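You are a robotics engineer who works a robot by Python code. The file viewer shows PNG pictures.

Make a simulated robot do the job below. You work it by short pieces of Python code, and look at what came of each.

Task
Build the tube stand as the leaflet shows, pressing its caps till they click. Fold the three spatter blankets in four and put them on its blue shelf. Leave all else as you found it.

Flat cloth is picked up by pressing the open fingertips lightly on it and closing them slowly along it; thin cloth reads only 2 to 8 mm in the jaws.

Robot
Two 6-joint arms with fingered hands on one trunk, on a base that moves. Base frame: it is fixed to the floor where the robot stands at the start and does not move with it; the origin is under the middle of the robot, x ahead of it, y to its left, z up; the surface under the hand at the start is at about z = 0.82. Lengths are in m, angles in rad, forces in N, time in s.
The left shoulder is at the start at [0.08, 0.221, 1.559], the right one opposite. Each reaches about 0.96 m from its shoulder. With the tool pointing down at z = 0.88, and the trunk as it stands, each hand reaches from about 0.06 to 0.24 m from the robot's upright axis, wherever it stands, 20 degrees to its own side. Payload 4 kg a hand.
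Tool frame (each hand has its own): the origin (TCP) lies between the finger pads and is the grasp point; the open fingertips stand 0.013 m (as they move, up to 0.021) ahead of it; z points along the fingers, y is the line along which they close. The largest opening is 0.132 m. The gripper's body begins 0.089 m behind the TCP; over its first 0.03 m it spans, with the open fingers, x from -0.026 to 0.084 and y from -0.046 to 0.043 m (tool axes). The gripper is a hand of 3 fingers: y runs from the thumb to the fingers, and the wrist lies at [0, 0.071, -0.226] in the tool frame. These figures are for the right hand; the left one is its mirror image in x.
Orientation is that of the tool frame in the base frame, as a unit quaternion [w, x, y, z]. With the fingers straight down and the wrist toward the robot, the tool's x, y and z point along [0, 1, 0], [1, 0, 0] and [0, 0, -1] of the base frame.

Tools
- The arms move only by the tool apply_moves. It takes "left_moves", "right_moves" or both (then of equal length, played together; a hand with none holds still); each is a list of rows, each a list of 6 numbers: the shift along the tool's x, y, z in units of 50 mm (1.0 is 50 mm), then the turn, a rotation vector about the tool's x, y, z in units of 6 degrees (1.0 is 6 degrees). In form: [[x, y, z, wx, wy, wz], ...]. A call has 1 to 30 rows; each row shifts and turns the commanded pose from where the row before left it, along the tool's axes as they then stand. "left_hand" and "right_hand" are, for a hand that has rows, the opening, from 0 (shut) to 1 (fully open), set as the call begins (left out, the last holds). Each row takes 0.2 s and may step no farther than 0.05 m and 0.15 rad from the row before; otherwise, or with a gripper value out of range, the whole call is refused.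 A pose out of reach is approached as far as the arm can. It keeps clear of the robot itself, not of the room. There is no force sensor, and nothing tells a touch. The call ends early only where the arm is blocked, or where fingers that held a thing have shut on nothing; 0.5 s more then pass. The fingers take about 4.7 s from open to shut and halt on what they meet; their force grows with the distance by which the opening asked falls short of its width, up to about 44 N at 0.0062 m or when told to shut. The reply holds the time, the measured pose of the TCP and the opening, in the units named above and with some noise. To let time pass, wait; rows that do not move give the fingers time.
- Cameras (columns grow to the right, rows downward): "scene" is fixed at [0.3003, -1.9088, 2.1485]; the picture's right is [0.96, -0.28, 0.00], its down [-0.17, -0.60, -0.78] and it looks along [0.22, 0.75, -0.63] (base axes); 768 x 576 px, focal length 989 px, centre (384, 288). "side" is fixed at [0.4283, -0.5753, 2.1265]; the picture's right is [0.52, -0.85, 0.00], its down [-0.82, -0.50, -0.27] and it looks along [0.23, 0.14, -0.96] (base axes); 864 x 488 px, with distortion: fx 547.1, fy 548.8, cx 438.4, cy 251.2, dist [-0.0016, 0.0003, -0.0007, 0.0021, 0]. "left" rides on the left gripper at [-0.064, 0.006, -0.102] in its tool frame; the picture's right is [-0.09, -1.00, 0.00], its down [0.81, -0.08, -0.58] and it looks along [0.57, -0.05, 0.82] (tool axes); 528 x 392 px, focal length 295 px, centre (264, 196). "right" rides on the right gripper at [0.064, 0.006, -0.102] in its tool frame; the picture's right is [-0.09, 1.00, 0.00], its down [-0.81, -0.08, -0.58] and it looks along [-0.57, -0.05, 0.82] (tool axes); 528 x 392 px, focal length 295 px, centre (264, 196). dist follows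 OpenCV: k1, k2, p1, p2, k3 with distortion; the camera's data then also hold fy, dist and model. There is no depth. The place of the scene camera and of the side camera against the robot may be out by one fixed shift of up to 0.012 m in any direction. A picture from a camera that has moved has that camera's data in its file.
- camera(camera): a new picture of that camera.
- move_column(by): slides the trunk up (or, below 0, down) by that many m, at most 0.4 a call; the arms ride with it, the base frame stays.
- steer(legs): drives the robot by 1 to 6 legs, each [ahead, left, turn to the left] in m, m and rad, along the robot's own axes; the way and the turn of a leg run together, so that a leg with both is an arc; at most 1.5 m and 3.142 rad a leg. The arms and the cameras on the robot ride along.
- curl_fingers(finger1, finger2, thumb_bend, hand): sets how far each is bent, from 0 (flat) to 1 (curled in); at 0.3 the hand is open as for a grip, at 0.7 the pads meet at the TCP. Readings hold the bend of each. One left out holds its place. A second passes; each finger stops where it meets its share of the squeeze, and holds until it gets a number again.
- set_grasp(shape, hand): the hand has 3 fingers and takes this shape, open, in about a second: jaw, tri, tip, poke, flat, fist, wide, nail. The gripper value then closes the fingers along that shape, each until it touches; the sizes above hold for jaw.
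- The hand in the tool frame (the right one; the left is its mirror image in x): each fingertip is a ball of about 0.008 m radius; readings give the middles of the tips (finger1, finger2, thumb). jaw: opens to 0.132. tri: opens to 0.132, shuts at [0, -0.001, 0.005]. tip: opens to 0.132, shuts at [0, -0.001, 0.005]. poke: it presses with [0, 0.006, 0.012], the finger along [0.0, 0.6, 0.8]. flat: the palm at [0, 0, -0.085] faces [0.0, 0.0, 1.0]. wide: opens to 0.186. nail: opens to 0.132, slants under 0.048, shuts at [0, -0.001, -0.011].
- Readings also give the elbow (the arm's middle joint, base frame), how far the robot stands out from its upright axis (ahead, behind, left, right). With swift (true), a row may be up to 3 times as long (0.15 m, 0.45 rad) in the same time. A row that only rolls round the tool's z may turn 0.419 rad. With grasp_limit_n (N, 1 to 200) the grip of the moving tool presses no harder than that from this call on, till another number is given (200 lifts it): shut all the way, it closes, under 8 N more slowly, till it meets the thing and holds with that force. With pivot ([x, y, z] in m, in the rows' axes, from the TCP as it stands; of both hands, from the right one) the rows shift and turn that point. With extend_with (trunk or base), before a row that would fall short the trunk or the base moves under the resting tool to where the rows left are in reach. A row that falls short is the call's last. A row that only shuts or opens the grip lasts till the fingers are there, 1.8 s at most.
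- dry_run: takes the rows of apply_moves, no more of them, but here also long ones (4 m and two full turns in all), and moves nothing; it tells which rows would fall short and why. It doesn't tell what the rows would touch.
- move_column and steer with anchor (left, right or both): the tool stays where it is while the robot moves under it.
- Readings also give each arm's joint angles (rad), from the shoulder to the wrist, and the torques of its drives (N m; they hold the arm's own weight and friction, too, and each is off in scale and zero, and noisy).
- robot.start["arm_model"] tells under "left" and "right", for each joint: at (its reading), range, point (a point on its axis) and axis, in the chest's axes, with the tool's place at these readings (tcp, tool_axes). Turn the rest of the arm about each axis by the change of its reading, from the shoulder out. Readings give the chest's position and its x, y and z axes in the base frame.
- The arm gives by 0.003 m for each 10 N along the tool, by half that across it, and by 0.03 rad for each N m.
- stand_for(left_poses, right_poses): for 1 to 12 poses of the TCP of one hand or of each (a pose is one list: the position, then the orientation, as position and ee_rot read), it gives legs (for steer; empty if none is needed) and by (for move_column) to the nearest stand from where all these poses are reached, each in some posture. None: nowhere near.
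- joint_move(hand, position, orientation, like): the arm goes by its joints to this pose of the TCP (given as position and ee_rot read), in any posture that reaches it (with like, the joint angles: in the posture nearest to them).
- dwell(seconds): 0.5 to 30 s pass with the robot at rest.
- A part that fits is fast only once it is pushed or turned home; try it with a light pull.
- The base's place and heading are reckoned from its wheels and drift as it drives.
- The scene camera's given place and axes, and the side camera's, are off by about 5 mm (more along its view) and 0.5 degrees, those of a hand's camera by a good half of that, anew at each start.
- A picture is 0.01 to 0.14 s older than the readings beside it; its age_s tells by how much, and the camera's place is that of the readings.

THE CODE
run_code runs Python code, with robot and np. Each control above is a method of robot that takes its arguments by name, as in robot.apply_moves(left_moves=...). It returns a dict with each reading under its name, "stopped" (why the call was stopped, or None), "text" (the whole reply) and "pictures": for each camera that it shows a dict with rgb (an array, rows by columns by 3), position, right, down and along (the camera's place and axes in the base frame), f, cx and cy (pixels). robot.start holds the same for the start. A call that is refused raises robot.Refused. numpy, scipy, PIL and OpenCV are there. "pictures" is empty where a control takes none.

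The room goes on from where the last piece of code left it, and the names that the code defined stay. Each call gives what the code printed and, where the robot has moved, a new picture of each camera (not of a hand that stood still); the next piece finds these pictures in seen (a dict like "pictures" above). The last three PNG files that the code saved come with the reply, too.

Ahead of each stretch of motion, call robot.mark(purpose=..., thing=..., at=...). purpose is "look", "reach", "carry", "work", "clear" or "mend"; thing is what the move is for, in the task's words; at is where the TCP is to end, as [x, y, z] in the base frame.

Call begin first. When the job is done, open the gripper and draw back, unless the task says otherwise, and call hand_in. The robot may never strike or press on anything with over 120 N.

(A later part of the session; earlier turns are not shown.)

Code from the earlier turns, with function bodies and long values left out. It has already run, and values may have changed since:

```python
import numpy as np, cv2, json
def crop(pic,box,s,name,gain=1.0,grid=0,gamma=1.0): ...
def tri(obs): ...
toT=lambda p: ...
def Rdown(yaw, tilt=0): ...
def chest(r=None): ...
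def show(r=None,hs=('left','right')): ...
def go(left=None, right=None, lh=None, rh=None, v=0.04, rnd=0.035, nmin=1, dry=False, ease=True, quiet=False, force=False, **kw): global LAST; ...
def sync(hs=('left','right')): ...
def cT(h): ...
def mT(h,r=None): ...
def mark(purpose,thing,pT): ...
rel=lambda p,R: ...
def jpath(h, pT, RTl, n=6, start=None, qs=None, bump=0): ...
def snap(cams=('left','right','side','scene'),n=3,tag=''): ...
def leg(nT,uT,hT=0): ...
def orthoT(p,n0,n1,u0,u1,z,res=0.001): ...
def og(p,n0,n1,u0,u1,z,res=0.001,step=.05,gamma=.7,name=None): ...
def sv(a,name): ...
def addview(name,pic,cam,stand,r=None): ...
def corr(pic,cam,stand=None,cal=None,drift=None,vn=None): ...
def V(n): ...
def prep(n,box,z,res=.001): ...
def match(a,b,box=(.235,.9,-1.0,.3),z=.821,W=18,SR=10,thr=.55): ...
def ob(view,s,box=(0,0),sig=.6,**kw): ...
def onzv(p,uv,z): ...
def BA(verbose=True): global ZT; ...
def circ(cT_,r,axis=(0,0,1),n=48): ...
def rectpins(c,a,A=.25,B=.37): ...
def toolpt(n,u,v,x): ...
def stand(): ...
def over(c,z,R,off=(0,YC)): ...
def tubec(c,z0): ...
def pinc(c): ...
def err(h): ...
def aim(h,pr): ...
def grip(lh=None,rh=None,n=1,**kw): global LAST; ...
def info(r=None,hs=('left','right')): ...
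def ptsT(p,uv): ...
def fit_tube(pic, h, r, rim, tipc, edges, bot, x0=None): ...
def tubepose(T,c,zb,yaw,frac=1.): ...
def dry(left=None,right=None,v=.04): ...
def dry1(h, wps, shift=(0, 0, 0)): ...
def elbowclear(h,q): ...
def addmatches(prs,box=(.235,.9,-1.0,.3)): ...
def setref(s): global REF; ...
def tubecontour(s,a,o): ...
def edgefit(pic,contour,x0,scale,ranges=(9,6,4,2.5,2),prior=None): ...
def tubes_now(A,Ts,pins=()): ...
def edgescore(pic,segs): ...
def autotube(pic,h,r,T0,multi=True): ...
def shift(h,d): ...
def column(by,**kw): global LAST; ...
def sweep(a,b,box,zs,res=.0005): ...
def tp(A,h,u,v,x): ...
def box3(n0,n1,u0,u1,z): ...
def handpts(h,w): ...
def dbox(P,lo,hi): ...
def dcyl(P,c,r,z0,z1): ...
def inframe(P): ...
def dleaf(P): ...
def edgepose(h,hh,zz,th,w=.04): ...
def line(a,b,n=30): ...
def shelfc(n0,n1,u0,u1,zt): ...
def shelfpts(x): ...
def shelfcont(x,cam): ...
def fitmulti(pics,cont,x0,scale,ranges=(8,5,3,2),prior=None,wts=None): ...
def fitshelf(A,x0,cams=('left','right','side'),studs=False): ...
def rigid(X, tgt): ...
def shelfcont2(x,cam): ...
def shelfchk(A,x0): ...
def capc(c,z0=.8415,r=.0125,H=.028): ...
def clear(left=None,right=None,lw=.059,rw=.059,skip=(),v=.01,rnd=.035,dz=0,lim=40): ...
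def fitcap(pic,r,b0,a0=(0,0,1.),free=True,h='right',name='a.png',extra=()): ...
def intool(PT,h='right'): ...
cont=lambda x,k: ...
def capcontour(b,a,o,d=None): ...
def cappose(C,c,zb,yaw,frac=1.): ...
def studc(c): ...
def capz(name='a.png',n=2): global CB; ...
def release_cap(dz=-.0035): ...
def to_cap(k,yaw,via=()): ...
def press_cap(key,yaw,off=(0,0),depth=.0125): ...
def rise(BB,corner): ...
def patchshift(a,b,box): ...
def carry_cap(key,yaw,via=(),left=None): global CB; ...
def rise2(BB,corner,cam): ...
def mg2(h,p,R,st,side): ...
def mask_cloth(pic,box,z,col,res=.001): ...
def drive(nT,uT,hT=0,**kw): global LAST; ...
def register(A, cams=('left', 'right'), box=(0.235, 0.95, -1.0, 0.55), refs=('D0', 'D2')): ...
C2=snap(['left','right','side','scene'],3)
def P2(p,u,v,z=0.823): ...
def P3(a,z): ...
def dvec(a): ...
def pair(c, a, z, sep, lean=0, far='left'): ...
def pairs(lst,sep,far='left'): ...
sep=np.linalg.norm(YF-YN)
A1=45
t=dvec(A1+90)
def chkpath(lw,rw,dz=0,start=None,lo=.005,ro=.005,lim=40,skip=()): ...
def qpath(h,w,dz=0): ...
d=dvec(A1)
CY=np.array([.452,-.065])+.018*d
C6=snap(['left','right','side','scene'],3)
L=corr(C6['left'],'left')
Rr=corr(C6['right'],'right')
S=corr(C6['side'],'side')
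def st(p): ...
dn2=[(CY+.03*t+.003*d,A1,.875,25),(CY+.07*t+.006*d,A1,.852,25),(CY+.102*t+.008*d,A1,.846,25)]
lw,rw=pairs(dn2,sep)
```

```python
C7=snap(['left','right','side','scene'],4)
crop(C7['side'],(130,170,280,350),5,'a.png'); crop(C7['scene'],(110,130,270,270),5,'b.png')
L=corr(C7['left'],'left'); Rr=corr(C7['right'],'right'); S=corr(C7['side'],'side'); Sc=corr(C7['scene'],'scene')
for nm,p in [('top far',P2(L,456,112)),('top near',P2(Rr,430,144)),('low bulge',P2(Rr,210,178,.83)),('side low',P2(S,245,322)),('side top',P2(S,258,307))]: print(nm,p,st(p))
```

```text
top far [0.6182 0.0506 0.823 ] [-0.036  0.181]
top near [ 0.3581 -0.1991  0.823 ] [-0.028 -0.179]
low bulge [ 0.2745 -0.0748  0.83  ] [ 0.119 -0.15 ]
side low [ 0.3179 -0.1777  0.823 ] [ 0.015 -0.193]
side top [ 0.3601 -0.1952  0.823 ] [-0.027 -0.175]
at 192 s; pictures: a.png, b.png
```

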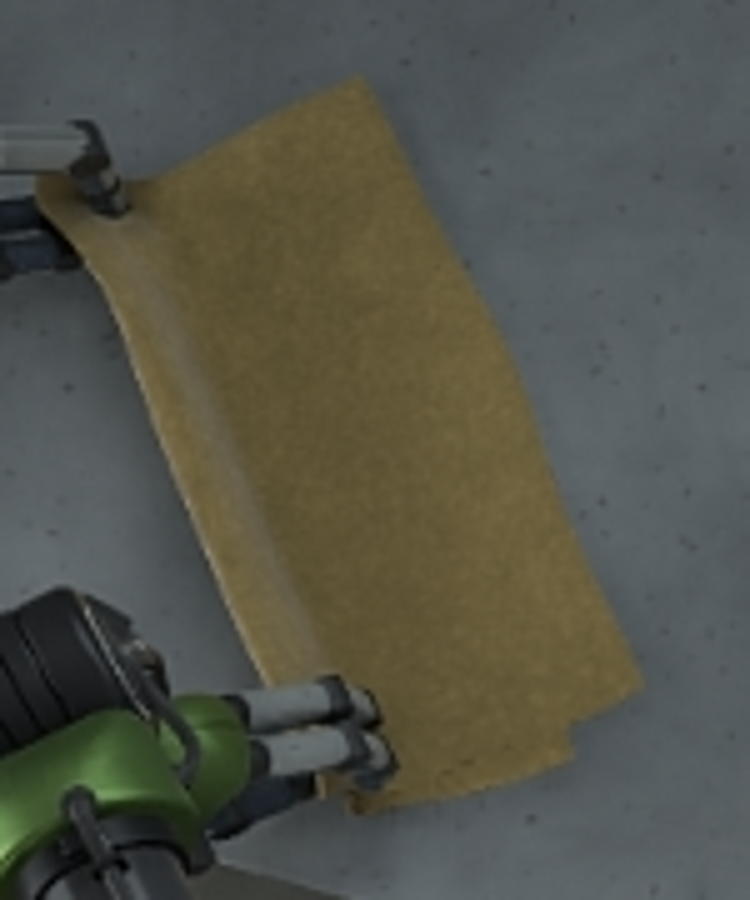

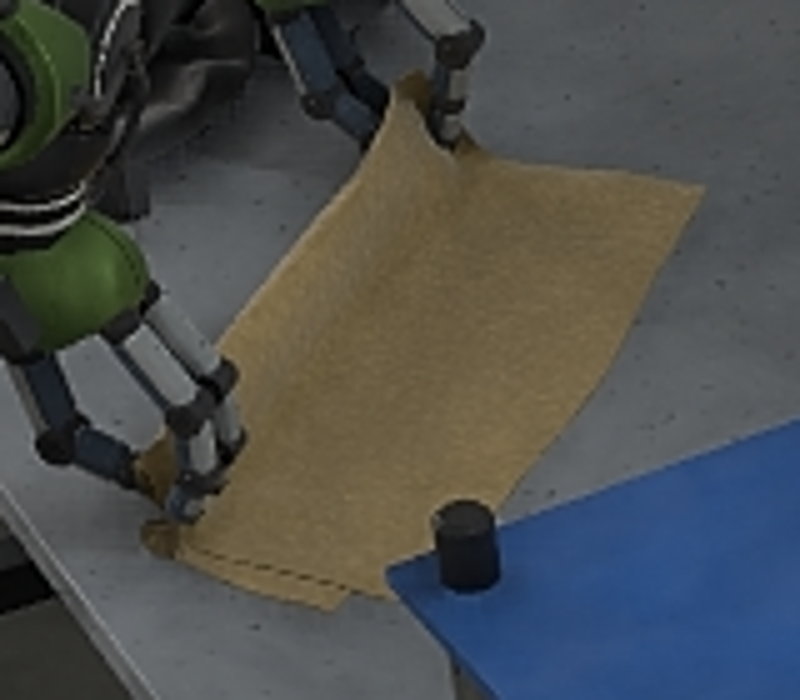

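```python
up2=[(CY+.06*t+.012*d,A1,.895,25),(CY+.025*t+.016*d,A1,.945,25),(CY+.02*t+.018*d,A1,.957,25)]
lw,rw=pairs(up2,sep); clear(lw,rw,.005,.005)
mark('mend','yellow spatter blanket',lw[-1][0])
r=go(lw,rw,v=.025)
C8=snap(['left','right','side','scene'],3)
crop(C8['side'],(130,150,300,350),5,'a.png'); crop(C8['scene'],(130,110,290,270),5,'b.png')
```

```text
left margin 1.03 jump 0.03 elbow 0.217 {'table': (11.1, 0.0, 9.0)}
right margin 0.28 jump 0.03 elbow 0.187 {'table': (12.0, 0.0, 0.0)}
hand-hand 153
left rows 7 margin 1.03 jump 0.09 q [ 0.11  0.01  1.5   1.07 -0.95  1.84]
right rows 7 margin 0.28 jump 0.07 q [-0.61 -0.23  1.92  0.26 -1.73  1.44]
left T[0.5758 0.0872 0.955 ] w0.0020 err(mm) [ 0.   0.1 -2. ] rot(deg) [ 0.2  0.  -0.4]
right T[ 0.3519 -0.1382  0.9557] w0.0025 err(mm) [ 1.1 -0.4 -1.3] rot(deg) [ 0.  -0.1  0.1]
at 195 s; pictures: scene, right, left, side, a.png, b.png
```

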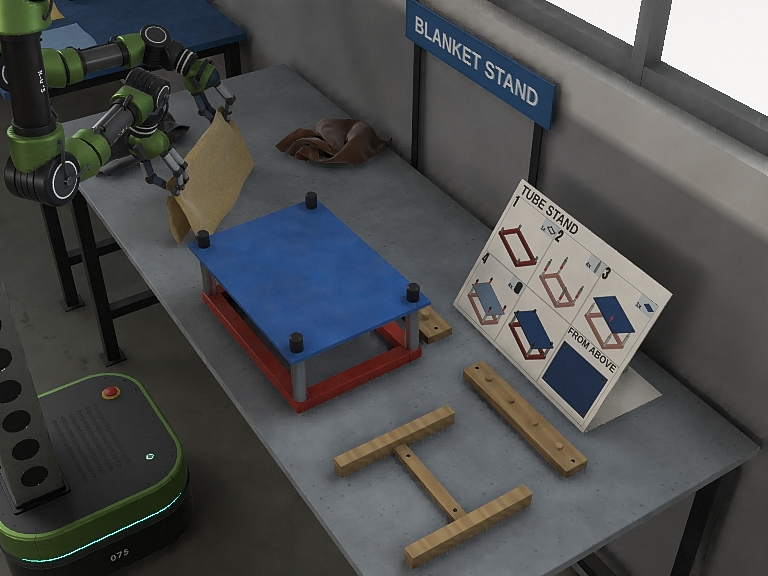

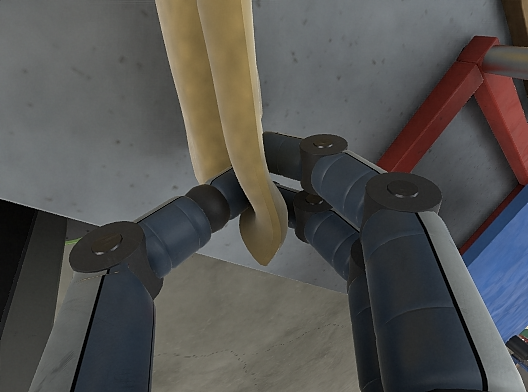

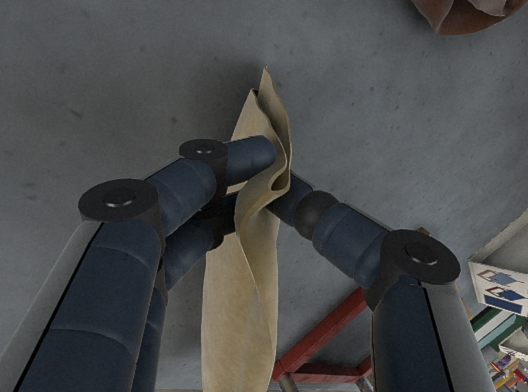

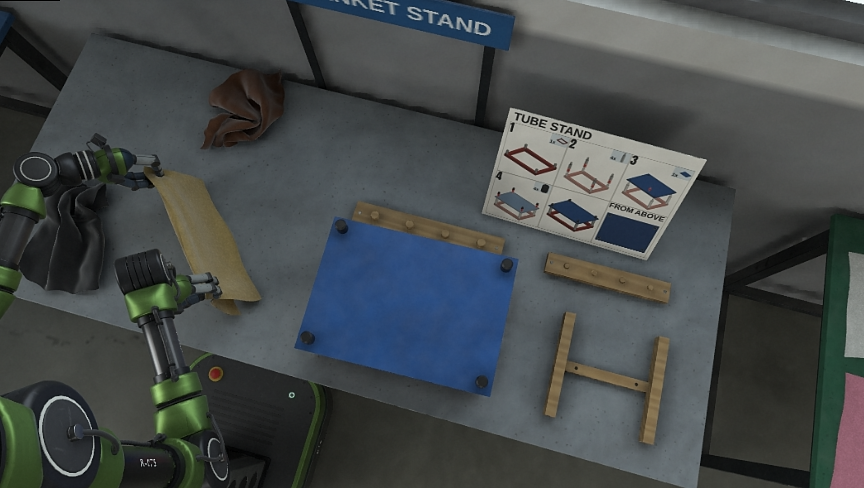

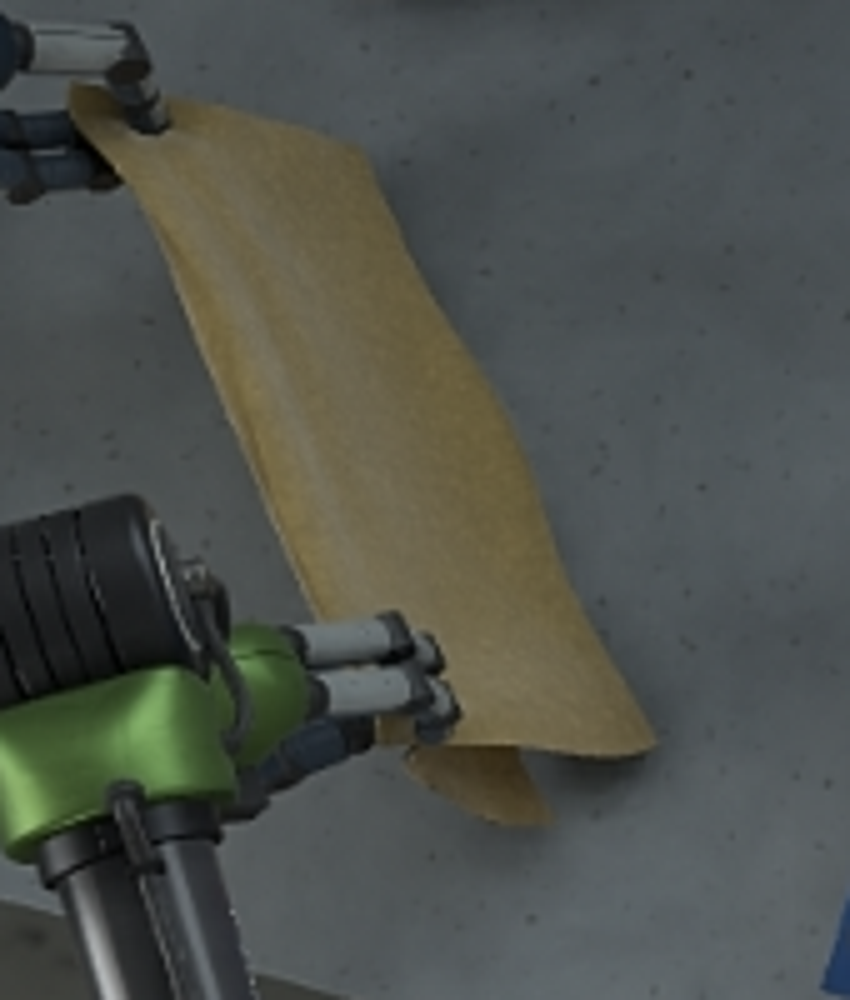

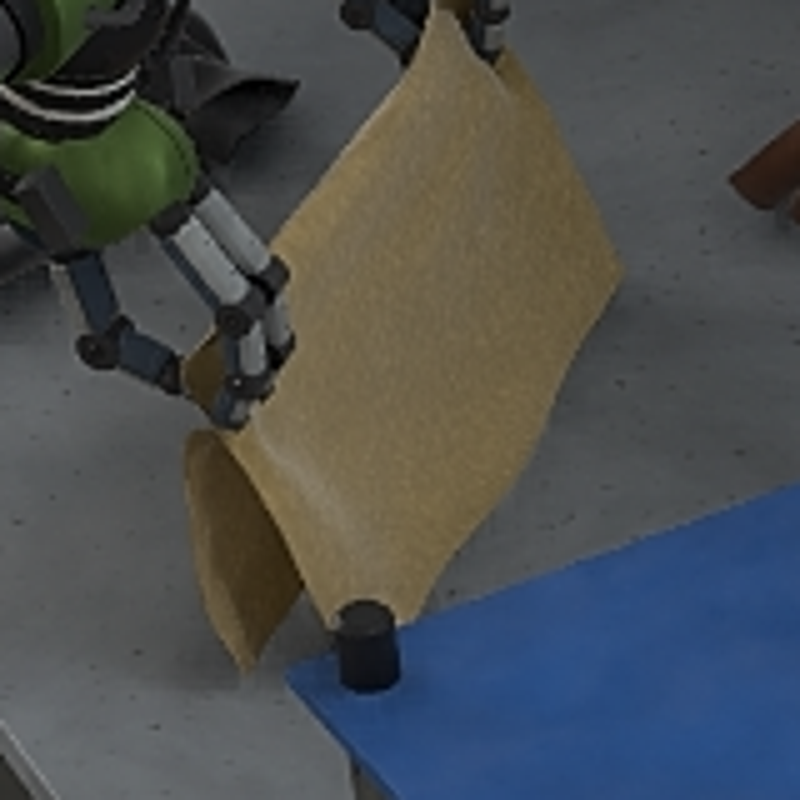

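```python
L=corr(C8['left'],'left'); Rr=corr(C8['right'],'right'); S=corr(C8['side'],'side'); Sc=corr(C8['scene'],'scene')
def T3(obs):
    X,e=tri(obs); p=toT(X); return p.round(3),st(p),(e*1000).round(1)
print('top far',T3([(L,267,66),(S,130+362/5,150+148/5),(Sc,130+622/5,110+272/5)]))
print('low near',T3([(S,130+548/5,150+822/5),(Sc,130+247/5,110+675/5)]))
print('kink',T3([(S,130+408/5,150+758/5),(Sc,130+190/5,110+438/5)]))
p=P2(S,130+655/5,150+745/5,.85); print('top near',p,st(p))
p=P2(L,252,88,.83); print('low far',p,st(p))
crop(C8['left'],(180,50,340,260),4,'a.png'); crop(C8['right'],(140,60,340,280),4,'b.png')
```

```text
top far (array([0.631, 0.056, 0.828]), array([-0.041,  0.194]), array([0.7, 1.8, 1.2]))
low near (array([ 0.332, -0.161,  0.829]), array([ 0.017, -0.171]), array([0.6, 0.6]))
kink (array([ 0.333, -0.135,  0.941]), array([ 0.034, -0.152]), array([1.2, 1.2]))
top near [ 0.3776 -0.2054  0.85  ] [-0.047 -0.17 ]
low far [0.6113 0.054  0.83  ] [-0.028  0.179]
at 195 s; pictures: a.png, b.png
```

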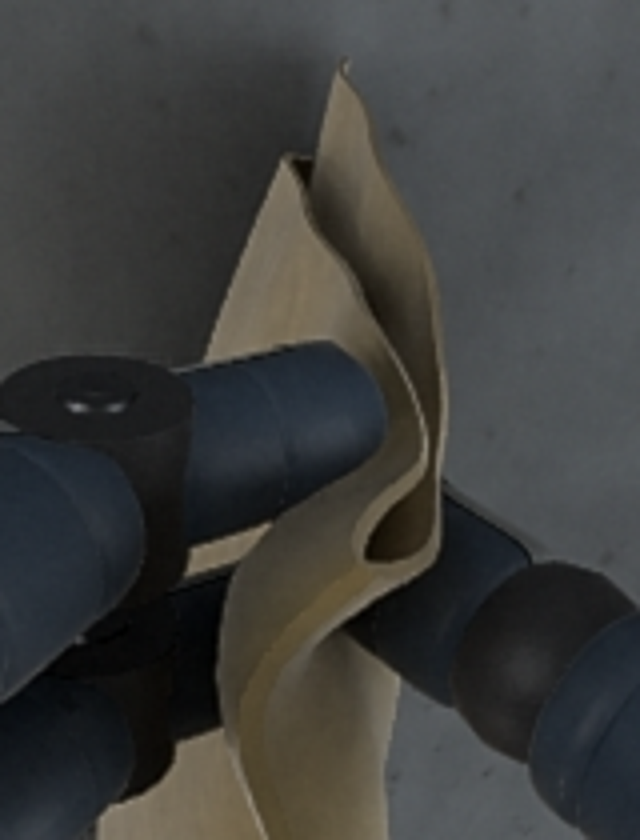

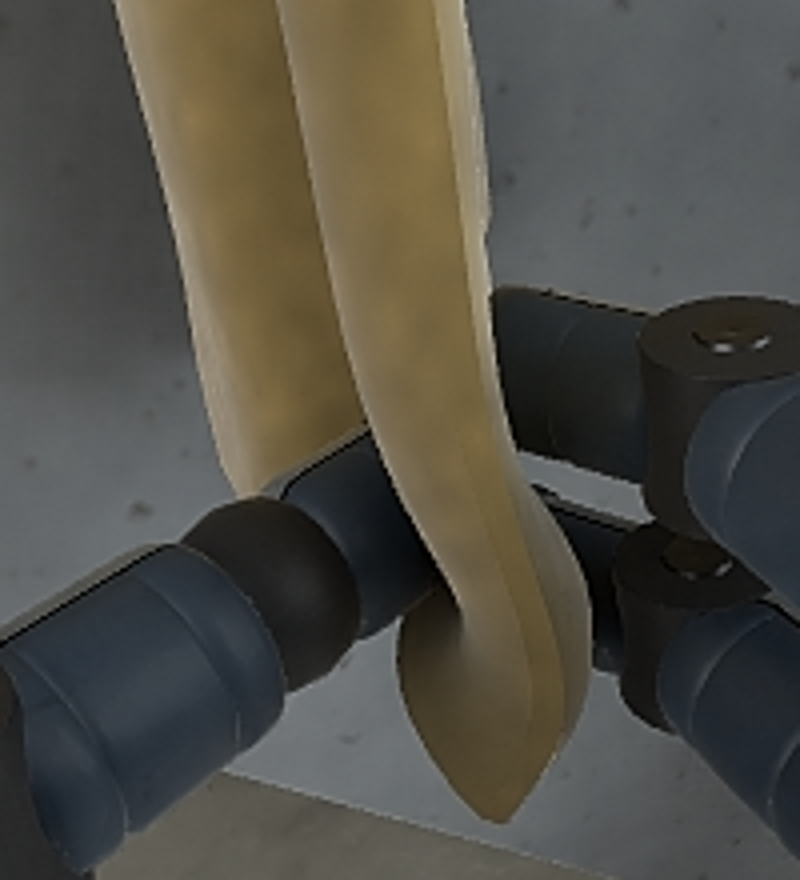

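```python
def pairs2(lst,sep,far='left'):
    lw=[pair(c,a,zl,sep,ll,far)[0] for c,a,zl,ll,zr,lr in lst]; rw=[pair(c,a,zr,sep,lr,far)[1] for c,a,zl,ll,zr,lr in lst]
    return lw,rw
dn3=[(CY+.06*t+.022*d,A1,.95,25,.947,30),(CY+.09*t+.026*d,A1,.915,26,.915,36),(CY+.118*t+.029*d,A1,.872,27,.875,40),(CY+.135*t+.03*d,A1,.848,28,.852,42)]
lw,rw=pairs2(dn3,sep); clear(lw,rw,.035,.035); qpath('right',rw); dry(lw,rw,.025)
```

```text
left margin 0.89 jump 0.04 elbow 0.211 {'table': (2.1, 0.94, 9.0)}
right margin 0.29 jump 0.05 elbow 0.188 {'table': (2.5, 0.94, 0.0)}
hand-hand 74
   right [ 0.325 -0.107  0.947] [-0.81 -0.23  1.88  0.18 -1.64  1.62] m 0.36 ec 0.20
   right [ 0.307 -0.083  0.915] [-0.99 -0.19  1.73  0.07 -1.53  1.78] m 0.48 ec 0.20
   right [ 0.289 -0.061  0.875] [-1.12 -0.13  1.54  0.   -1.41  1.92] m 0.60 ec 0.20
   right [ 0.278 -0.048  0.852] [-1.19 -0.08  1.41 -0.03 -1.34  1.99] m 0.66 ec 0.19
{'left': (8, np.float64(0.89), np.float64(0.1)), 'right': (8, np.float64(0.31), np.float64(0.11))} every row is in reach
at 195 s; pictures: scene, side
```

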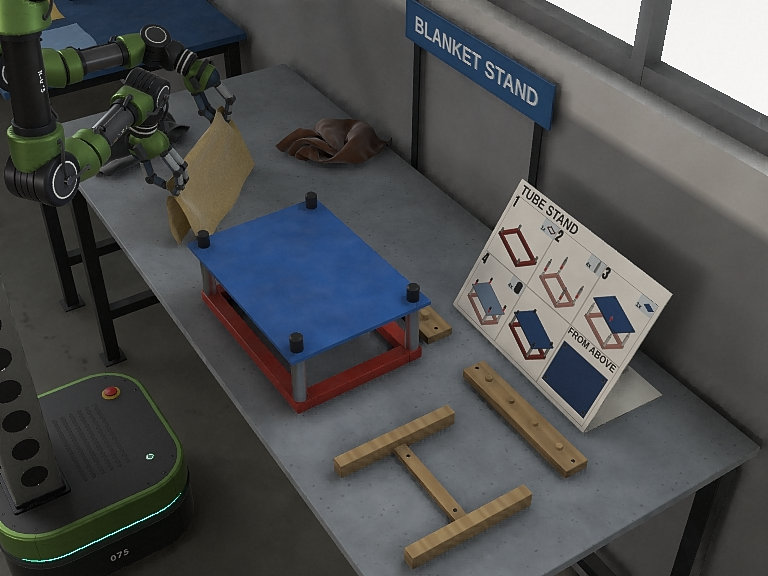

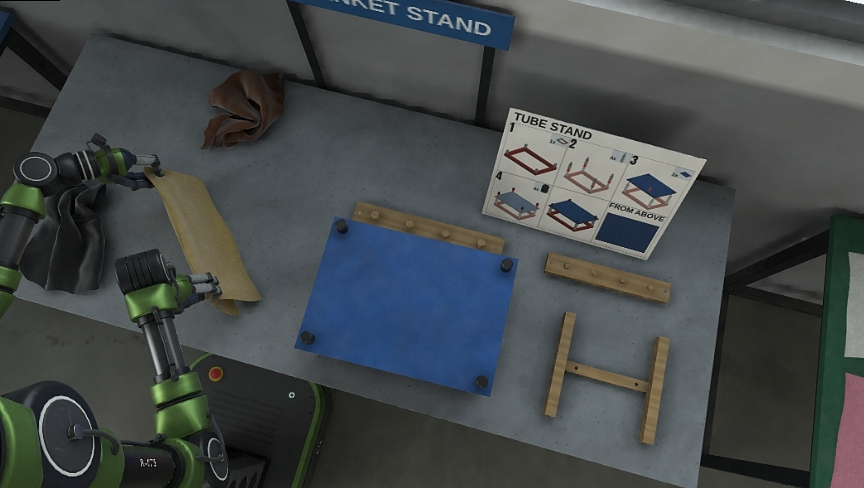

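```python
dn3=[(CY+.062*t+.022*d,A1,.952,25,.95,30),(CY+.095*t+.026*d,A1,.917,26,.917,36),(CY+.12*t+.029*d,A1,.874,27,.877,40),(CY+.135*t+.03*d,A1,.851,28,.855,42)]
lw,rw=pairs2(dn3,sep)
mark('work','yellow spatter blanket',lw[-1][0])
r=go(lw,rw,v=.022)
C9=snap(['left','right','side','scene'],3)
crop(C9['side'],(100,150,270,350),5,'a.png'); crop(C9['scene'],(100,110,260,270),5,'b.png')
```

```text
left rows 9 margin 0.89 jump 0.09 q [ 0.43 -0.01  1.18  1.32 -1.12  1.29]
right rows 9 margin 0.3 jump 0.1 q [-1.19 -0.08  1.42 -0.03 -1.35  1.99]
left T[0.5031 0.1775 0.8487] w0.0021 err(mm) [ 0.2  0.6 -2.3] rot(deg) [ 0.   0.1 -0.4]
right T[ 0.28   -0.0481  0.8539] w0.0025 err(mm) [ 2.  -0.1 -1.1] rot(deg) [-0.4 -0.1  0.2]
at 198 s; pictures: scene, right, left, side, a.png, b.png
```

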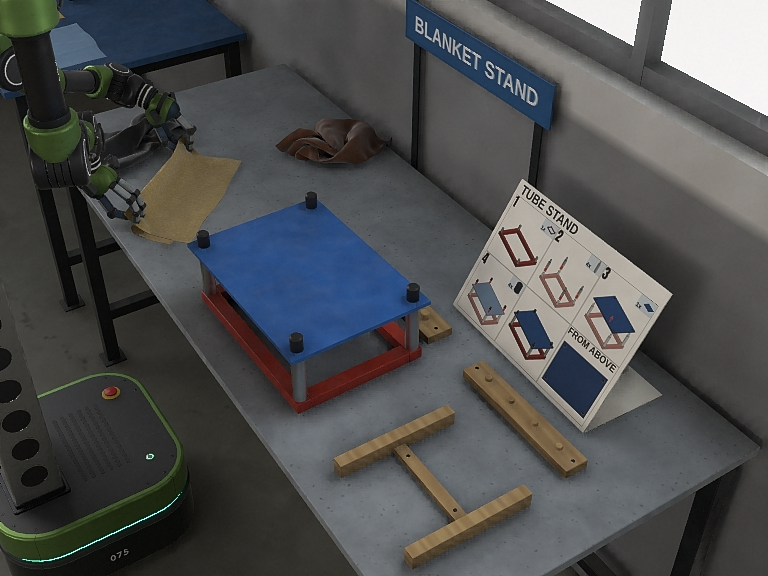

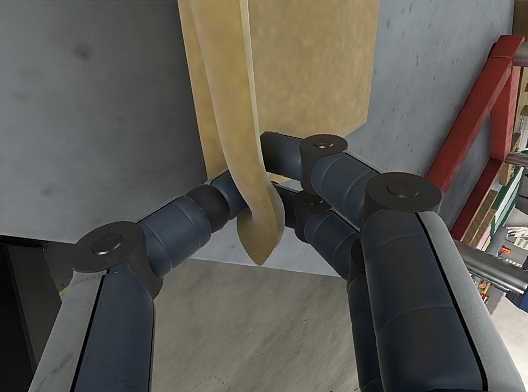

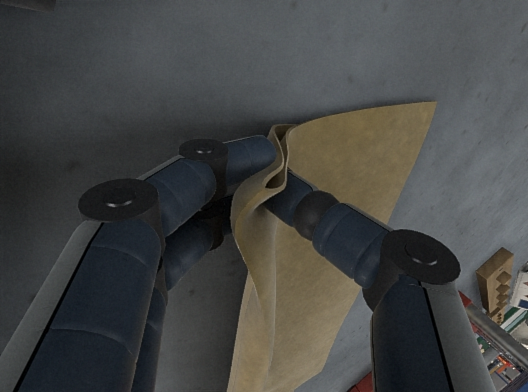

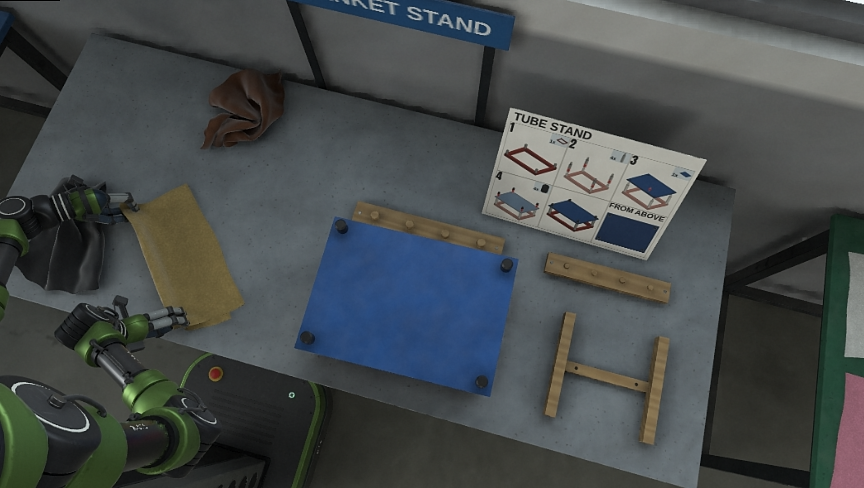

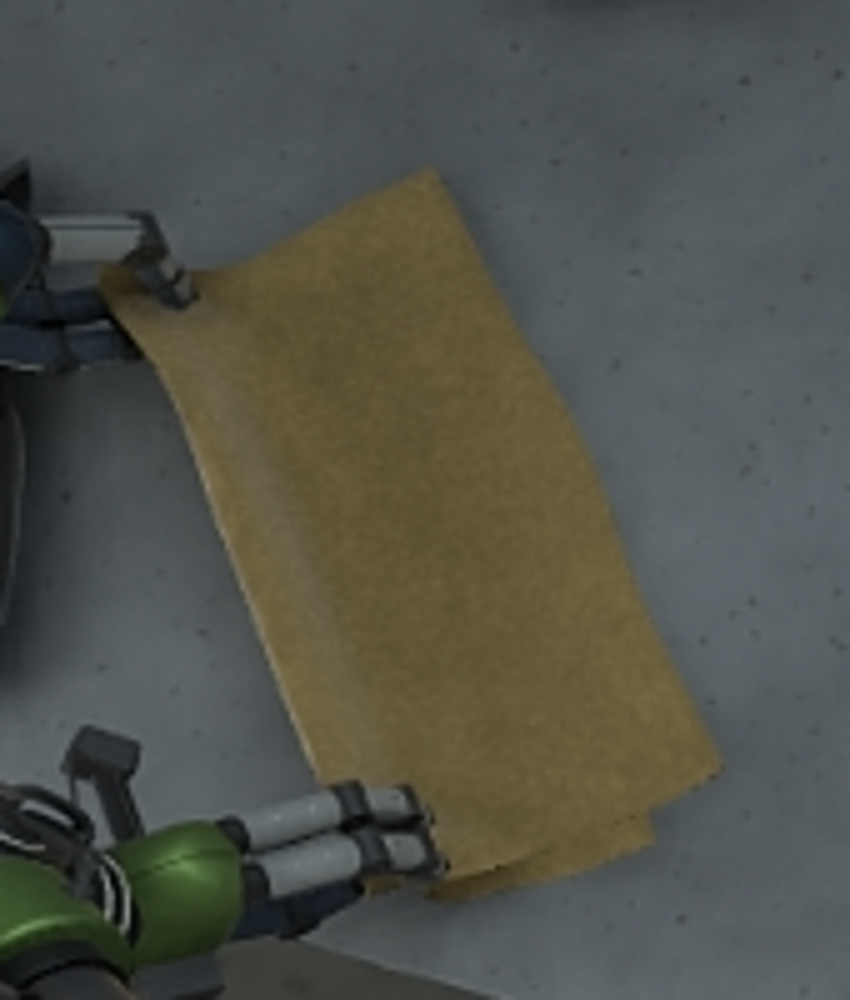

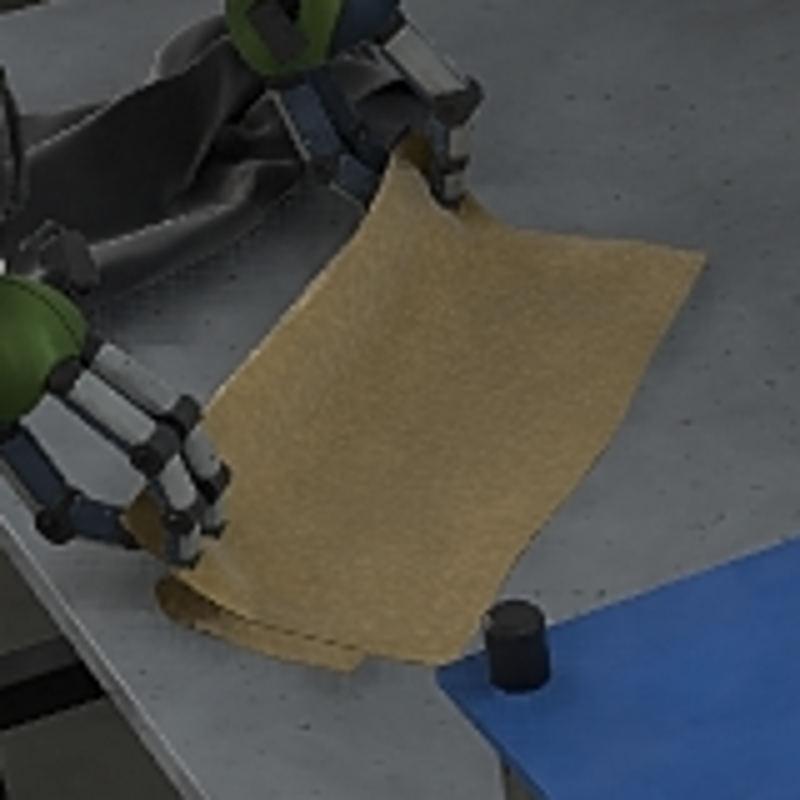

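```python
pl,Rl=cT('left'); pr,Rr_=cT('right')
t3=np.r_[t,0]; up3=np.array([0,0,1.])
lw=[(pl+.018*t3+.012*up3,Rl),(pl+.04*t3+.045*up3,Rdown(135,-22)),(pl+.045*t3+.10*up3,Rdown(130,-10))]
rw=[(pr+.02*t3+.008*up3,Rdown(-45,38)),(pr+.045*t3+.035*up3,Rdown(-45,30)),(pr+.045*t3+.10*up3,Rdown(-50,18))]
clear(lw,rw,.05,.05); qpath('right',rw)
mark('clear','yellow spatter blanket',lw[-1][0])
r=grip(.2,.2,n=1)
C10=snap(['left','right','side','scene'],1); crop(C10['scene'],(100,110,260,270),5,'b.png')
```

```text
left margin 0.63 jump 0.05 elbow 0.190 {'table': (3.9, 0.0, 9.0)}
right margin 0.45 jump 0.04 elbow 0.191 {'table': (2.3, 0.0, 0.0)}
hand-hand 59
   right [ 0.264 -0.034  0.863] [-1.2  -0.09  1.47  0.03 -1.37  1.99] m 0.64 ec 0.19
   right [ 0.246 -0.016  0.89 ] [-1.18 -0.12  1.61  0.16 -1.42  1.96] m 0.58 ec 0.20
   right [ 0.246 -0.016  0.955] [-1.04 -0.18  1.87  0.36 -1.56  1.94] m 0.45 ec 0.20
left T[0.5036 0.1767 0.8493] w0.0255 err(mm) [ 0.7 -0.2 -1.7] rot(deg) [-0.   0.1 -0.1]
right T[ 0.2792 -0.0488  0.853 ] w0.0268 err(mm) [ 1.2 -0.8 -2. ] rot(deg) [-0.1  0.   0.2]
at 199 s; pictures: scene, right, left, side, b.png
```

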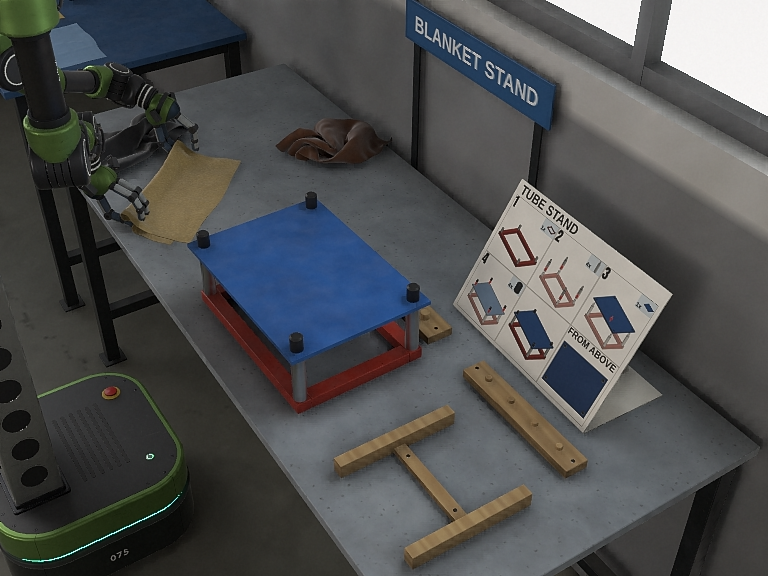

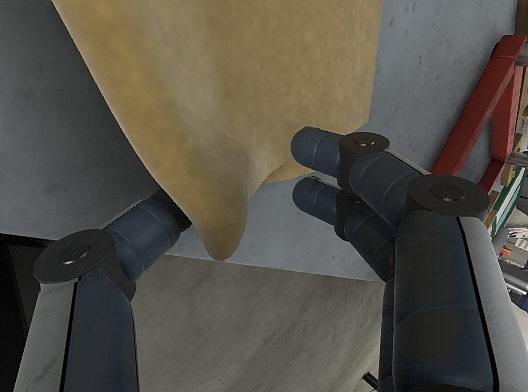

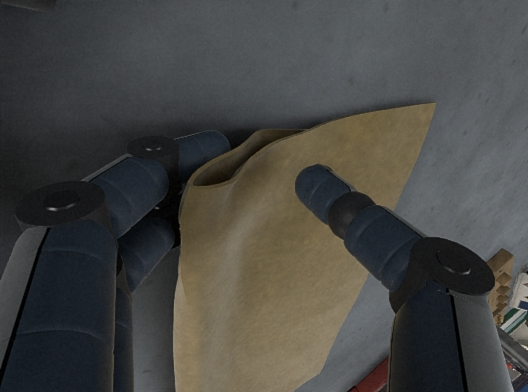

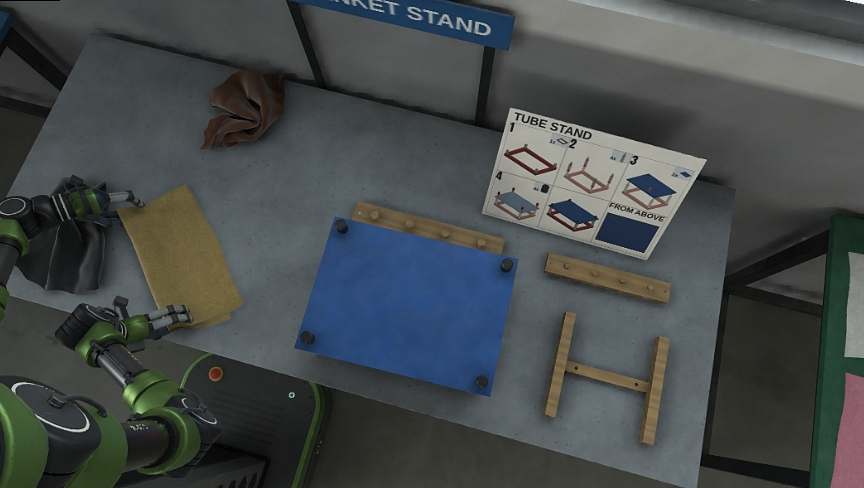

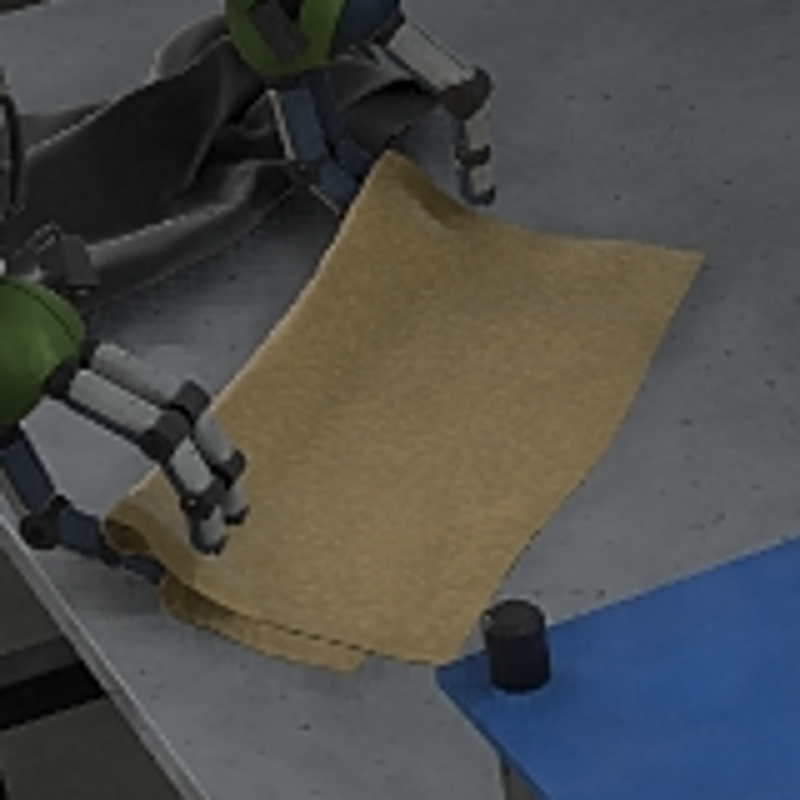

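```python
pr,Rr_=cT('right')
p1=pr+.022*t3+.008*up3
mark('mend','yellow spatter blanket',p1+.035*t3)
go(right=[(p1,Rr_)],v=.02)
r=grip(rh=0,n=1,grasp_limit_n=8)
C10=snap(['right','scene'],1); crop(C10['scene'],(100,110,260,270),5,'b.png')
```

```text
right rows 2 margin 0.62 jump 0.03 q [-1.25 -0.06  1.43 -0.03 -1.38  2.05]
right T[ 0.2631 -0.0333  0.8615] w0.0268 err(mm) [ 0.7 -0.8 -1.5] rot(deg) [-0.2 -0.1  0.2]
right T[ 0.2631 -0.0337  0.8613] w0.0000 err(mm) [ 0.7 -1.2 -1.7] rot(deg) [-0.1  0.   0.2]
at 202 s; pictures: scene, right, side, b.png
```

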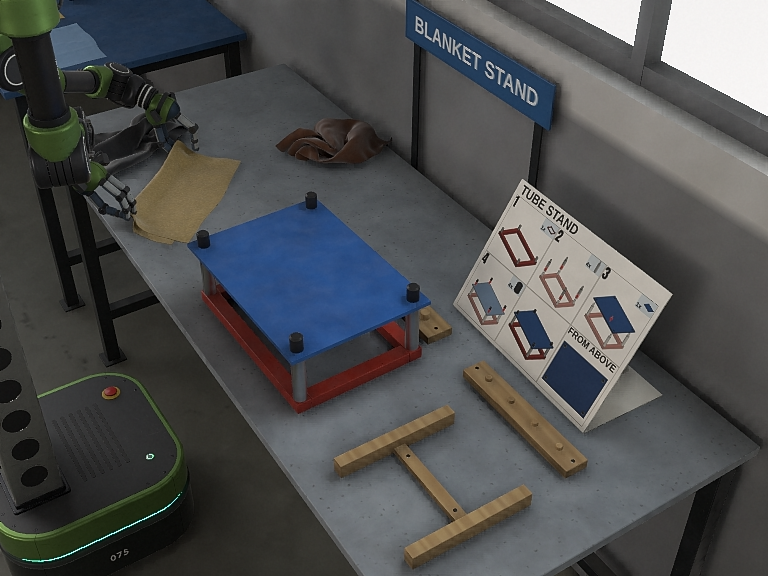

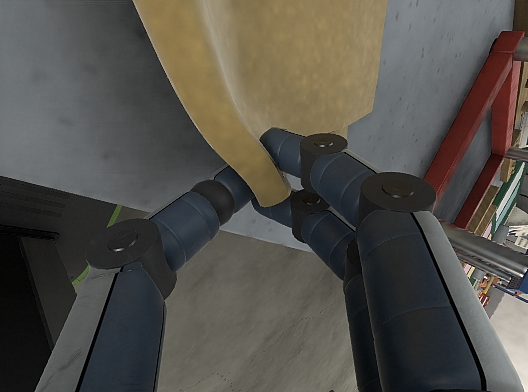

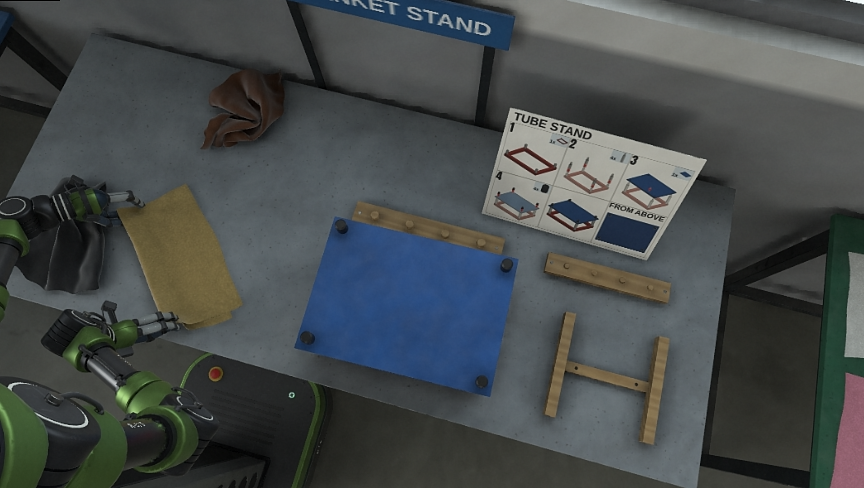

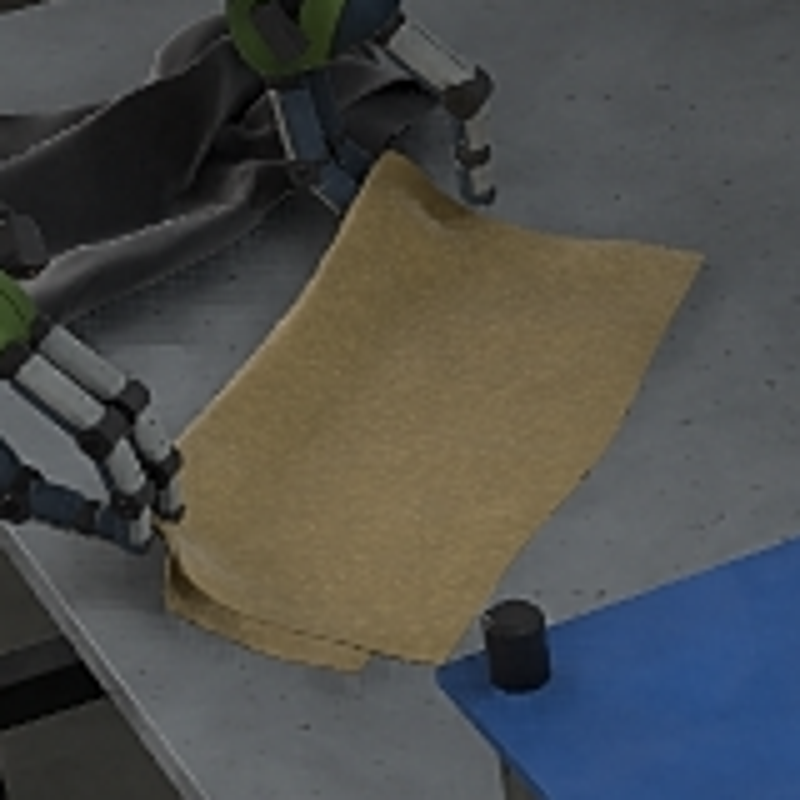

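```python
p2=p1+.03*t3-.012*up3
clear(right=[(p2,Rr_)],rw=.03)
go(right=[(p2,Rr_)],v=.012)
C10=snap(['right','scene','side'],2); crop(C10['scene'],(100,110,260,270),5,'b.png'); crop(C10['side'],(100,150,270,350),5,'a.png')
```

```text
right margin 0.55 jump 0.03 elbow 0.180 {'table': (3.1, 0.8, 0.0)}
right rows 4 margin 0.55 jump 0.03 q [-1.32 -0.01  1.34 -0.03 -1.34  2.12]
right T[ 0.2424 -0.0119  0.8491] w0.0000 err(mm) [ 1.2 -0.6 -1.9] rot(deg) [-0.2 -0.1  0.2]
at 204 s; pictures: scene, right, side, b.png, a.png
```

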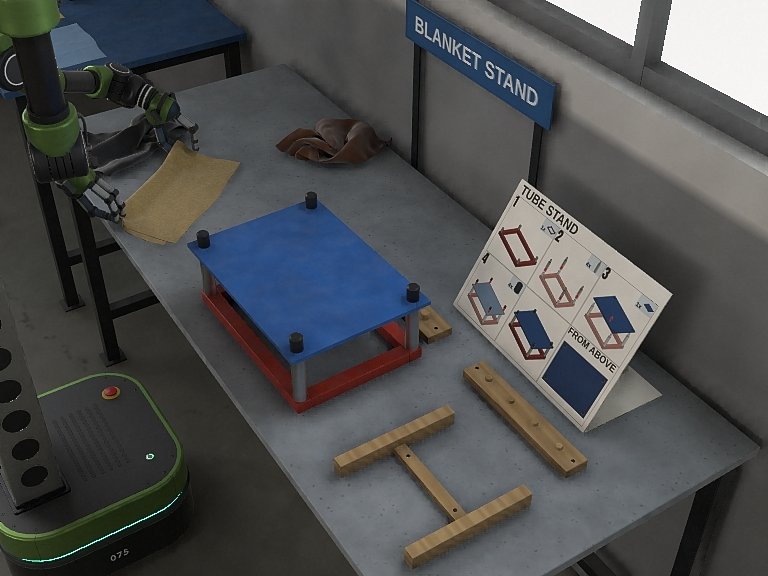

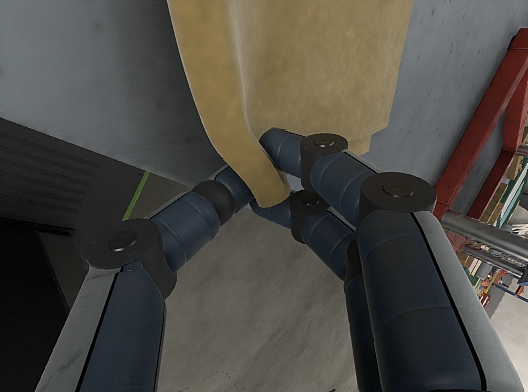

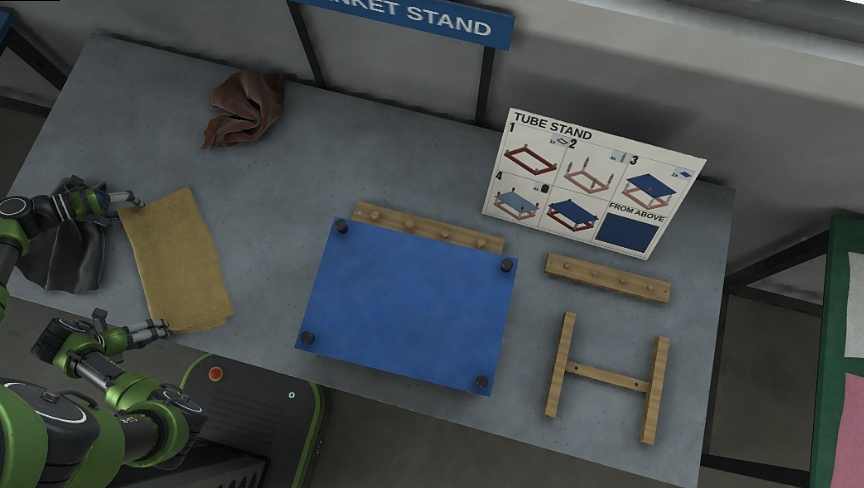

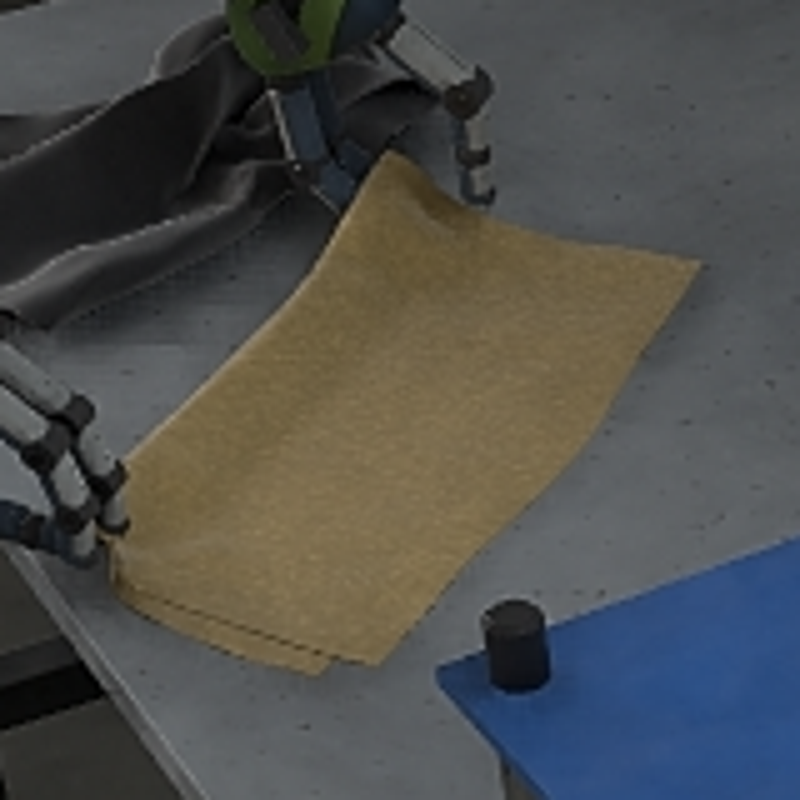

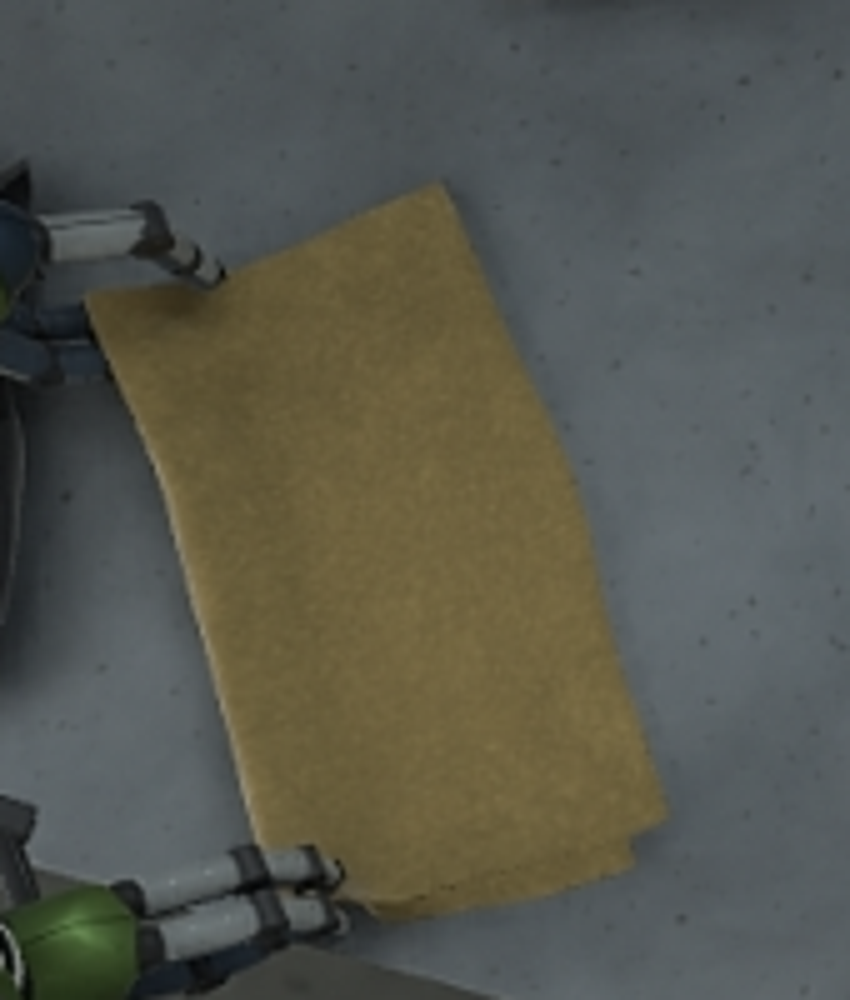

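```python
pl,Rl=cT('left'); pr,Rr_=cT('right')
lw=[(pl+.015*t3+.008*up3,Rl),(pl+.036*t3+.04*up3,Rdown(135,-22)),(pl+.035*t3+.10*up3,Rdown(125,-10))]
rw=[(pr+.004*t3+.002*up3,Rr_),(pr+.018*t3+.035*up3,Rdown(-45,34)),(pr+np.array([.02,-.04,.10]),Rdown(-55,18))]
clear(lw,rw,.06,.06); 
mark('clear','yellow spatter blanket',lw[-1][0])
grip(rh=.15,grasp_limit_n=200)
r=go(lw,rw,lh=.45,rh=.45,v=.025)
C11=snap(['left','right','scene','side'],3); crop(C11['scene'],(100,110,260,270),5,'b.png'); 
og(corr(C11['side'],'side'),.2,.7,-.25,.35,.825,res=.00075,name='o.png');
```

```text
left margin 0.58 jump 0.05 elbow 0.194 {'table': (1.3, 0.0, 9.0)}
right margin 0.46 jump 0.04 elbow 0.180 {'table': (-2.2, 0.0, 0.0)}
hand-hand 24
right T[ 0.2423 -0.0119  0.8493] w0.0218 err(mm) [ 1.1 -0.6 -1.7] rot(deg) [-0.1  0.   0.2]
left rows 8 margin 0.58 jump 0.11 q [ 0.38 -0.06  1.67  0.85 -1.43  1.75]
right rows 8 margin 0.46 jump 0.11 q [-0.93 -0.24  1.91  0.36 -1.55  1.92]
left T[0.4794 0.2011 0.9497] w0.0586 err(mm) [ 1.2 -0.5 -1.3] rot(deg) [-0.2  0.1 -0. ]
right T[ 0.2623 -0.0525  0.9494] w0.0588 err(mm) [ 1.1 -1.2 -1.6] rot(deg) [-0.2  0.1 -0.2]
at 207 s; pictures: scene, right, left, side, b.png, o.png
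```

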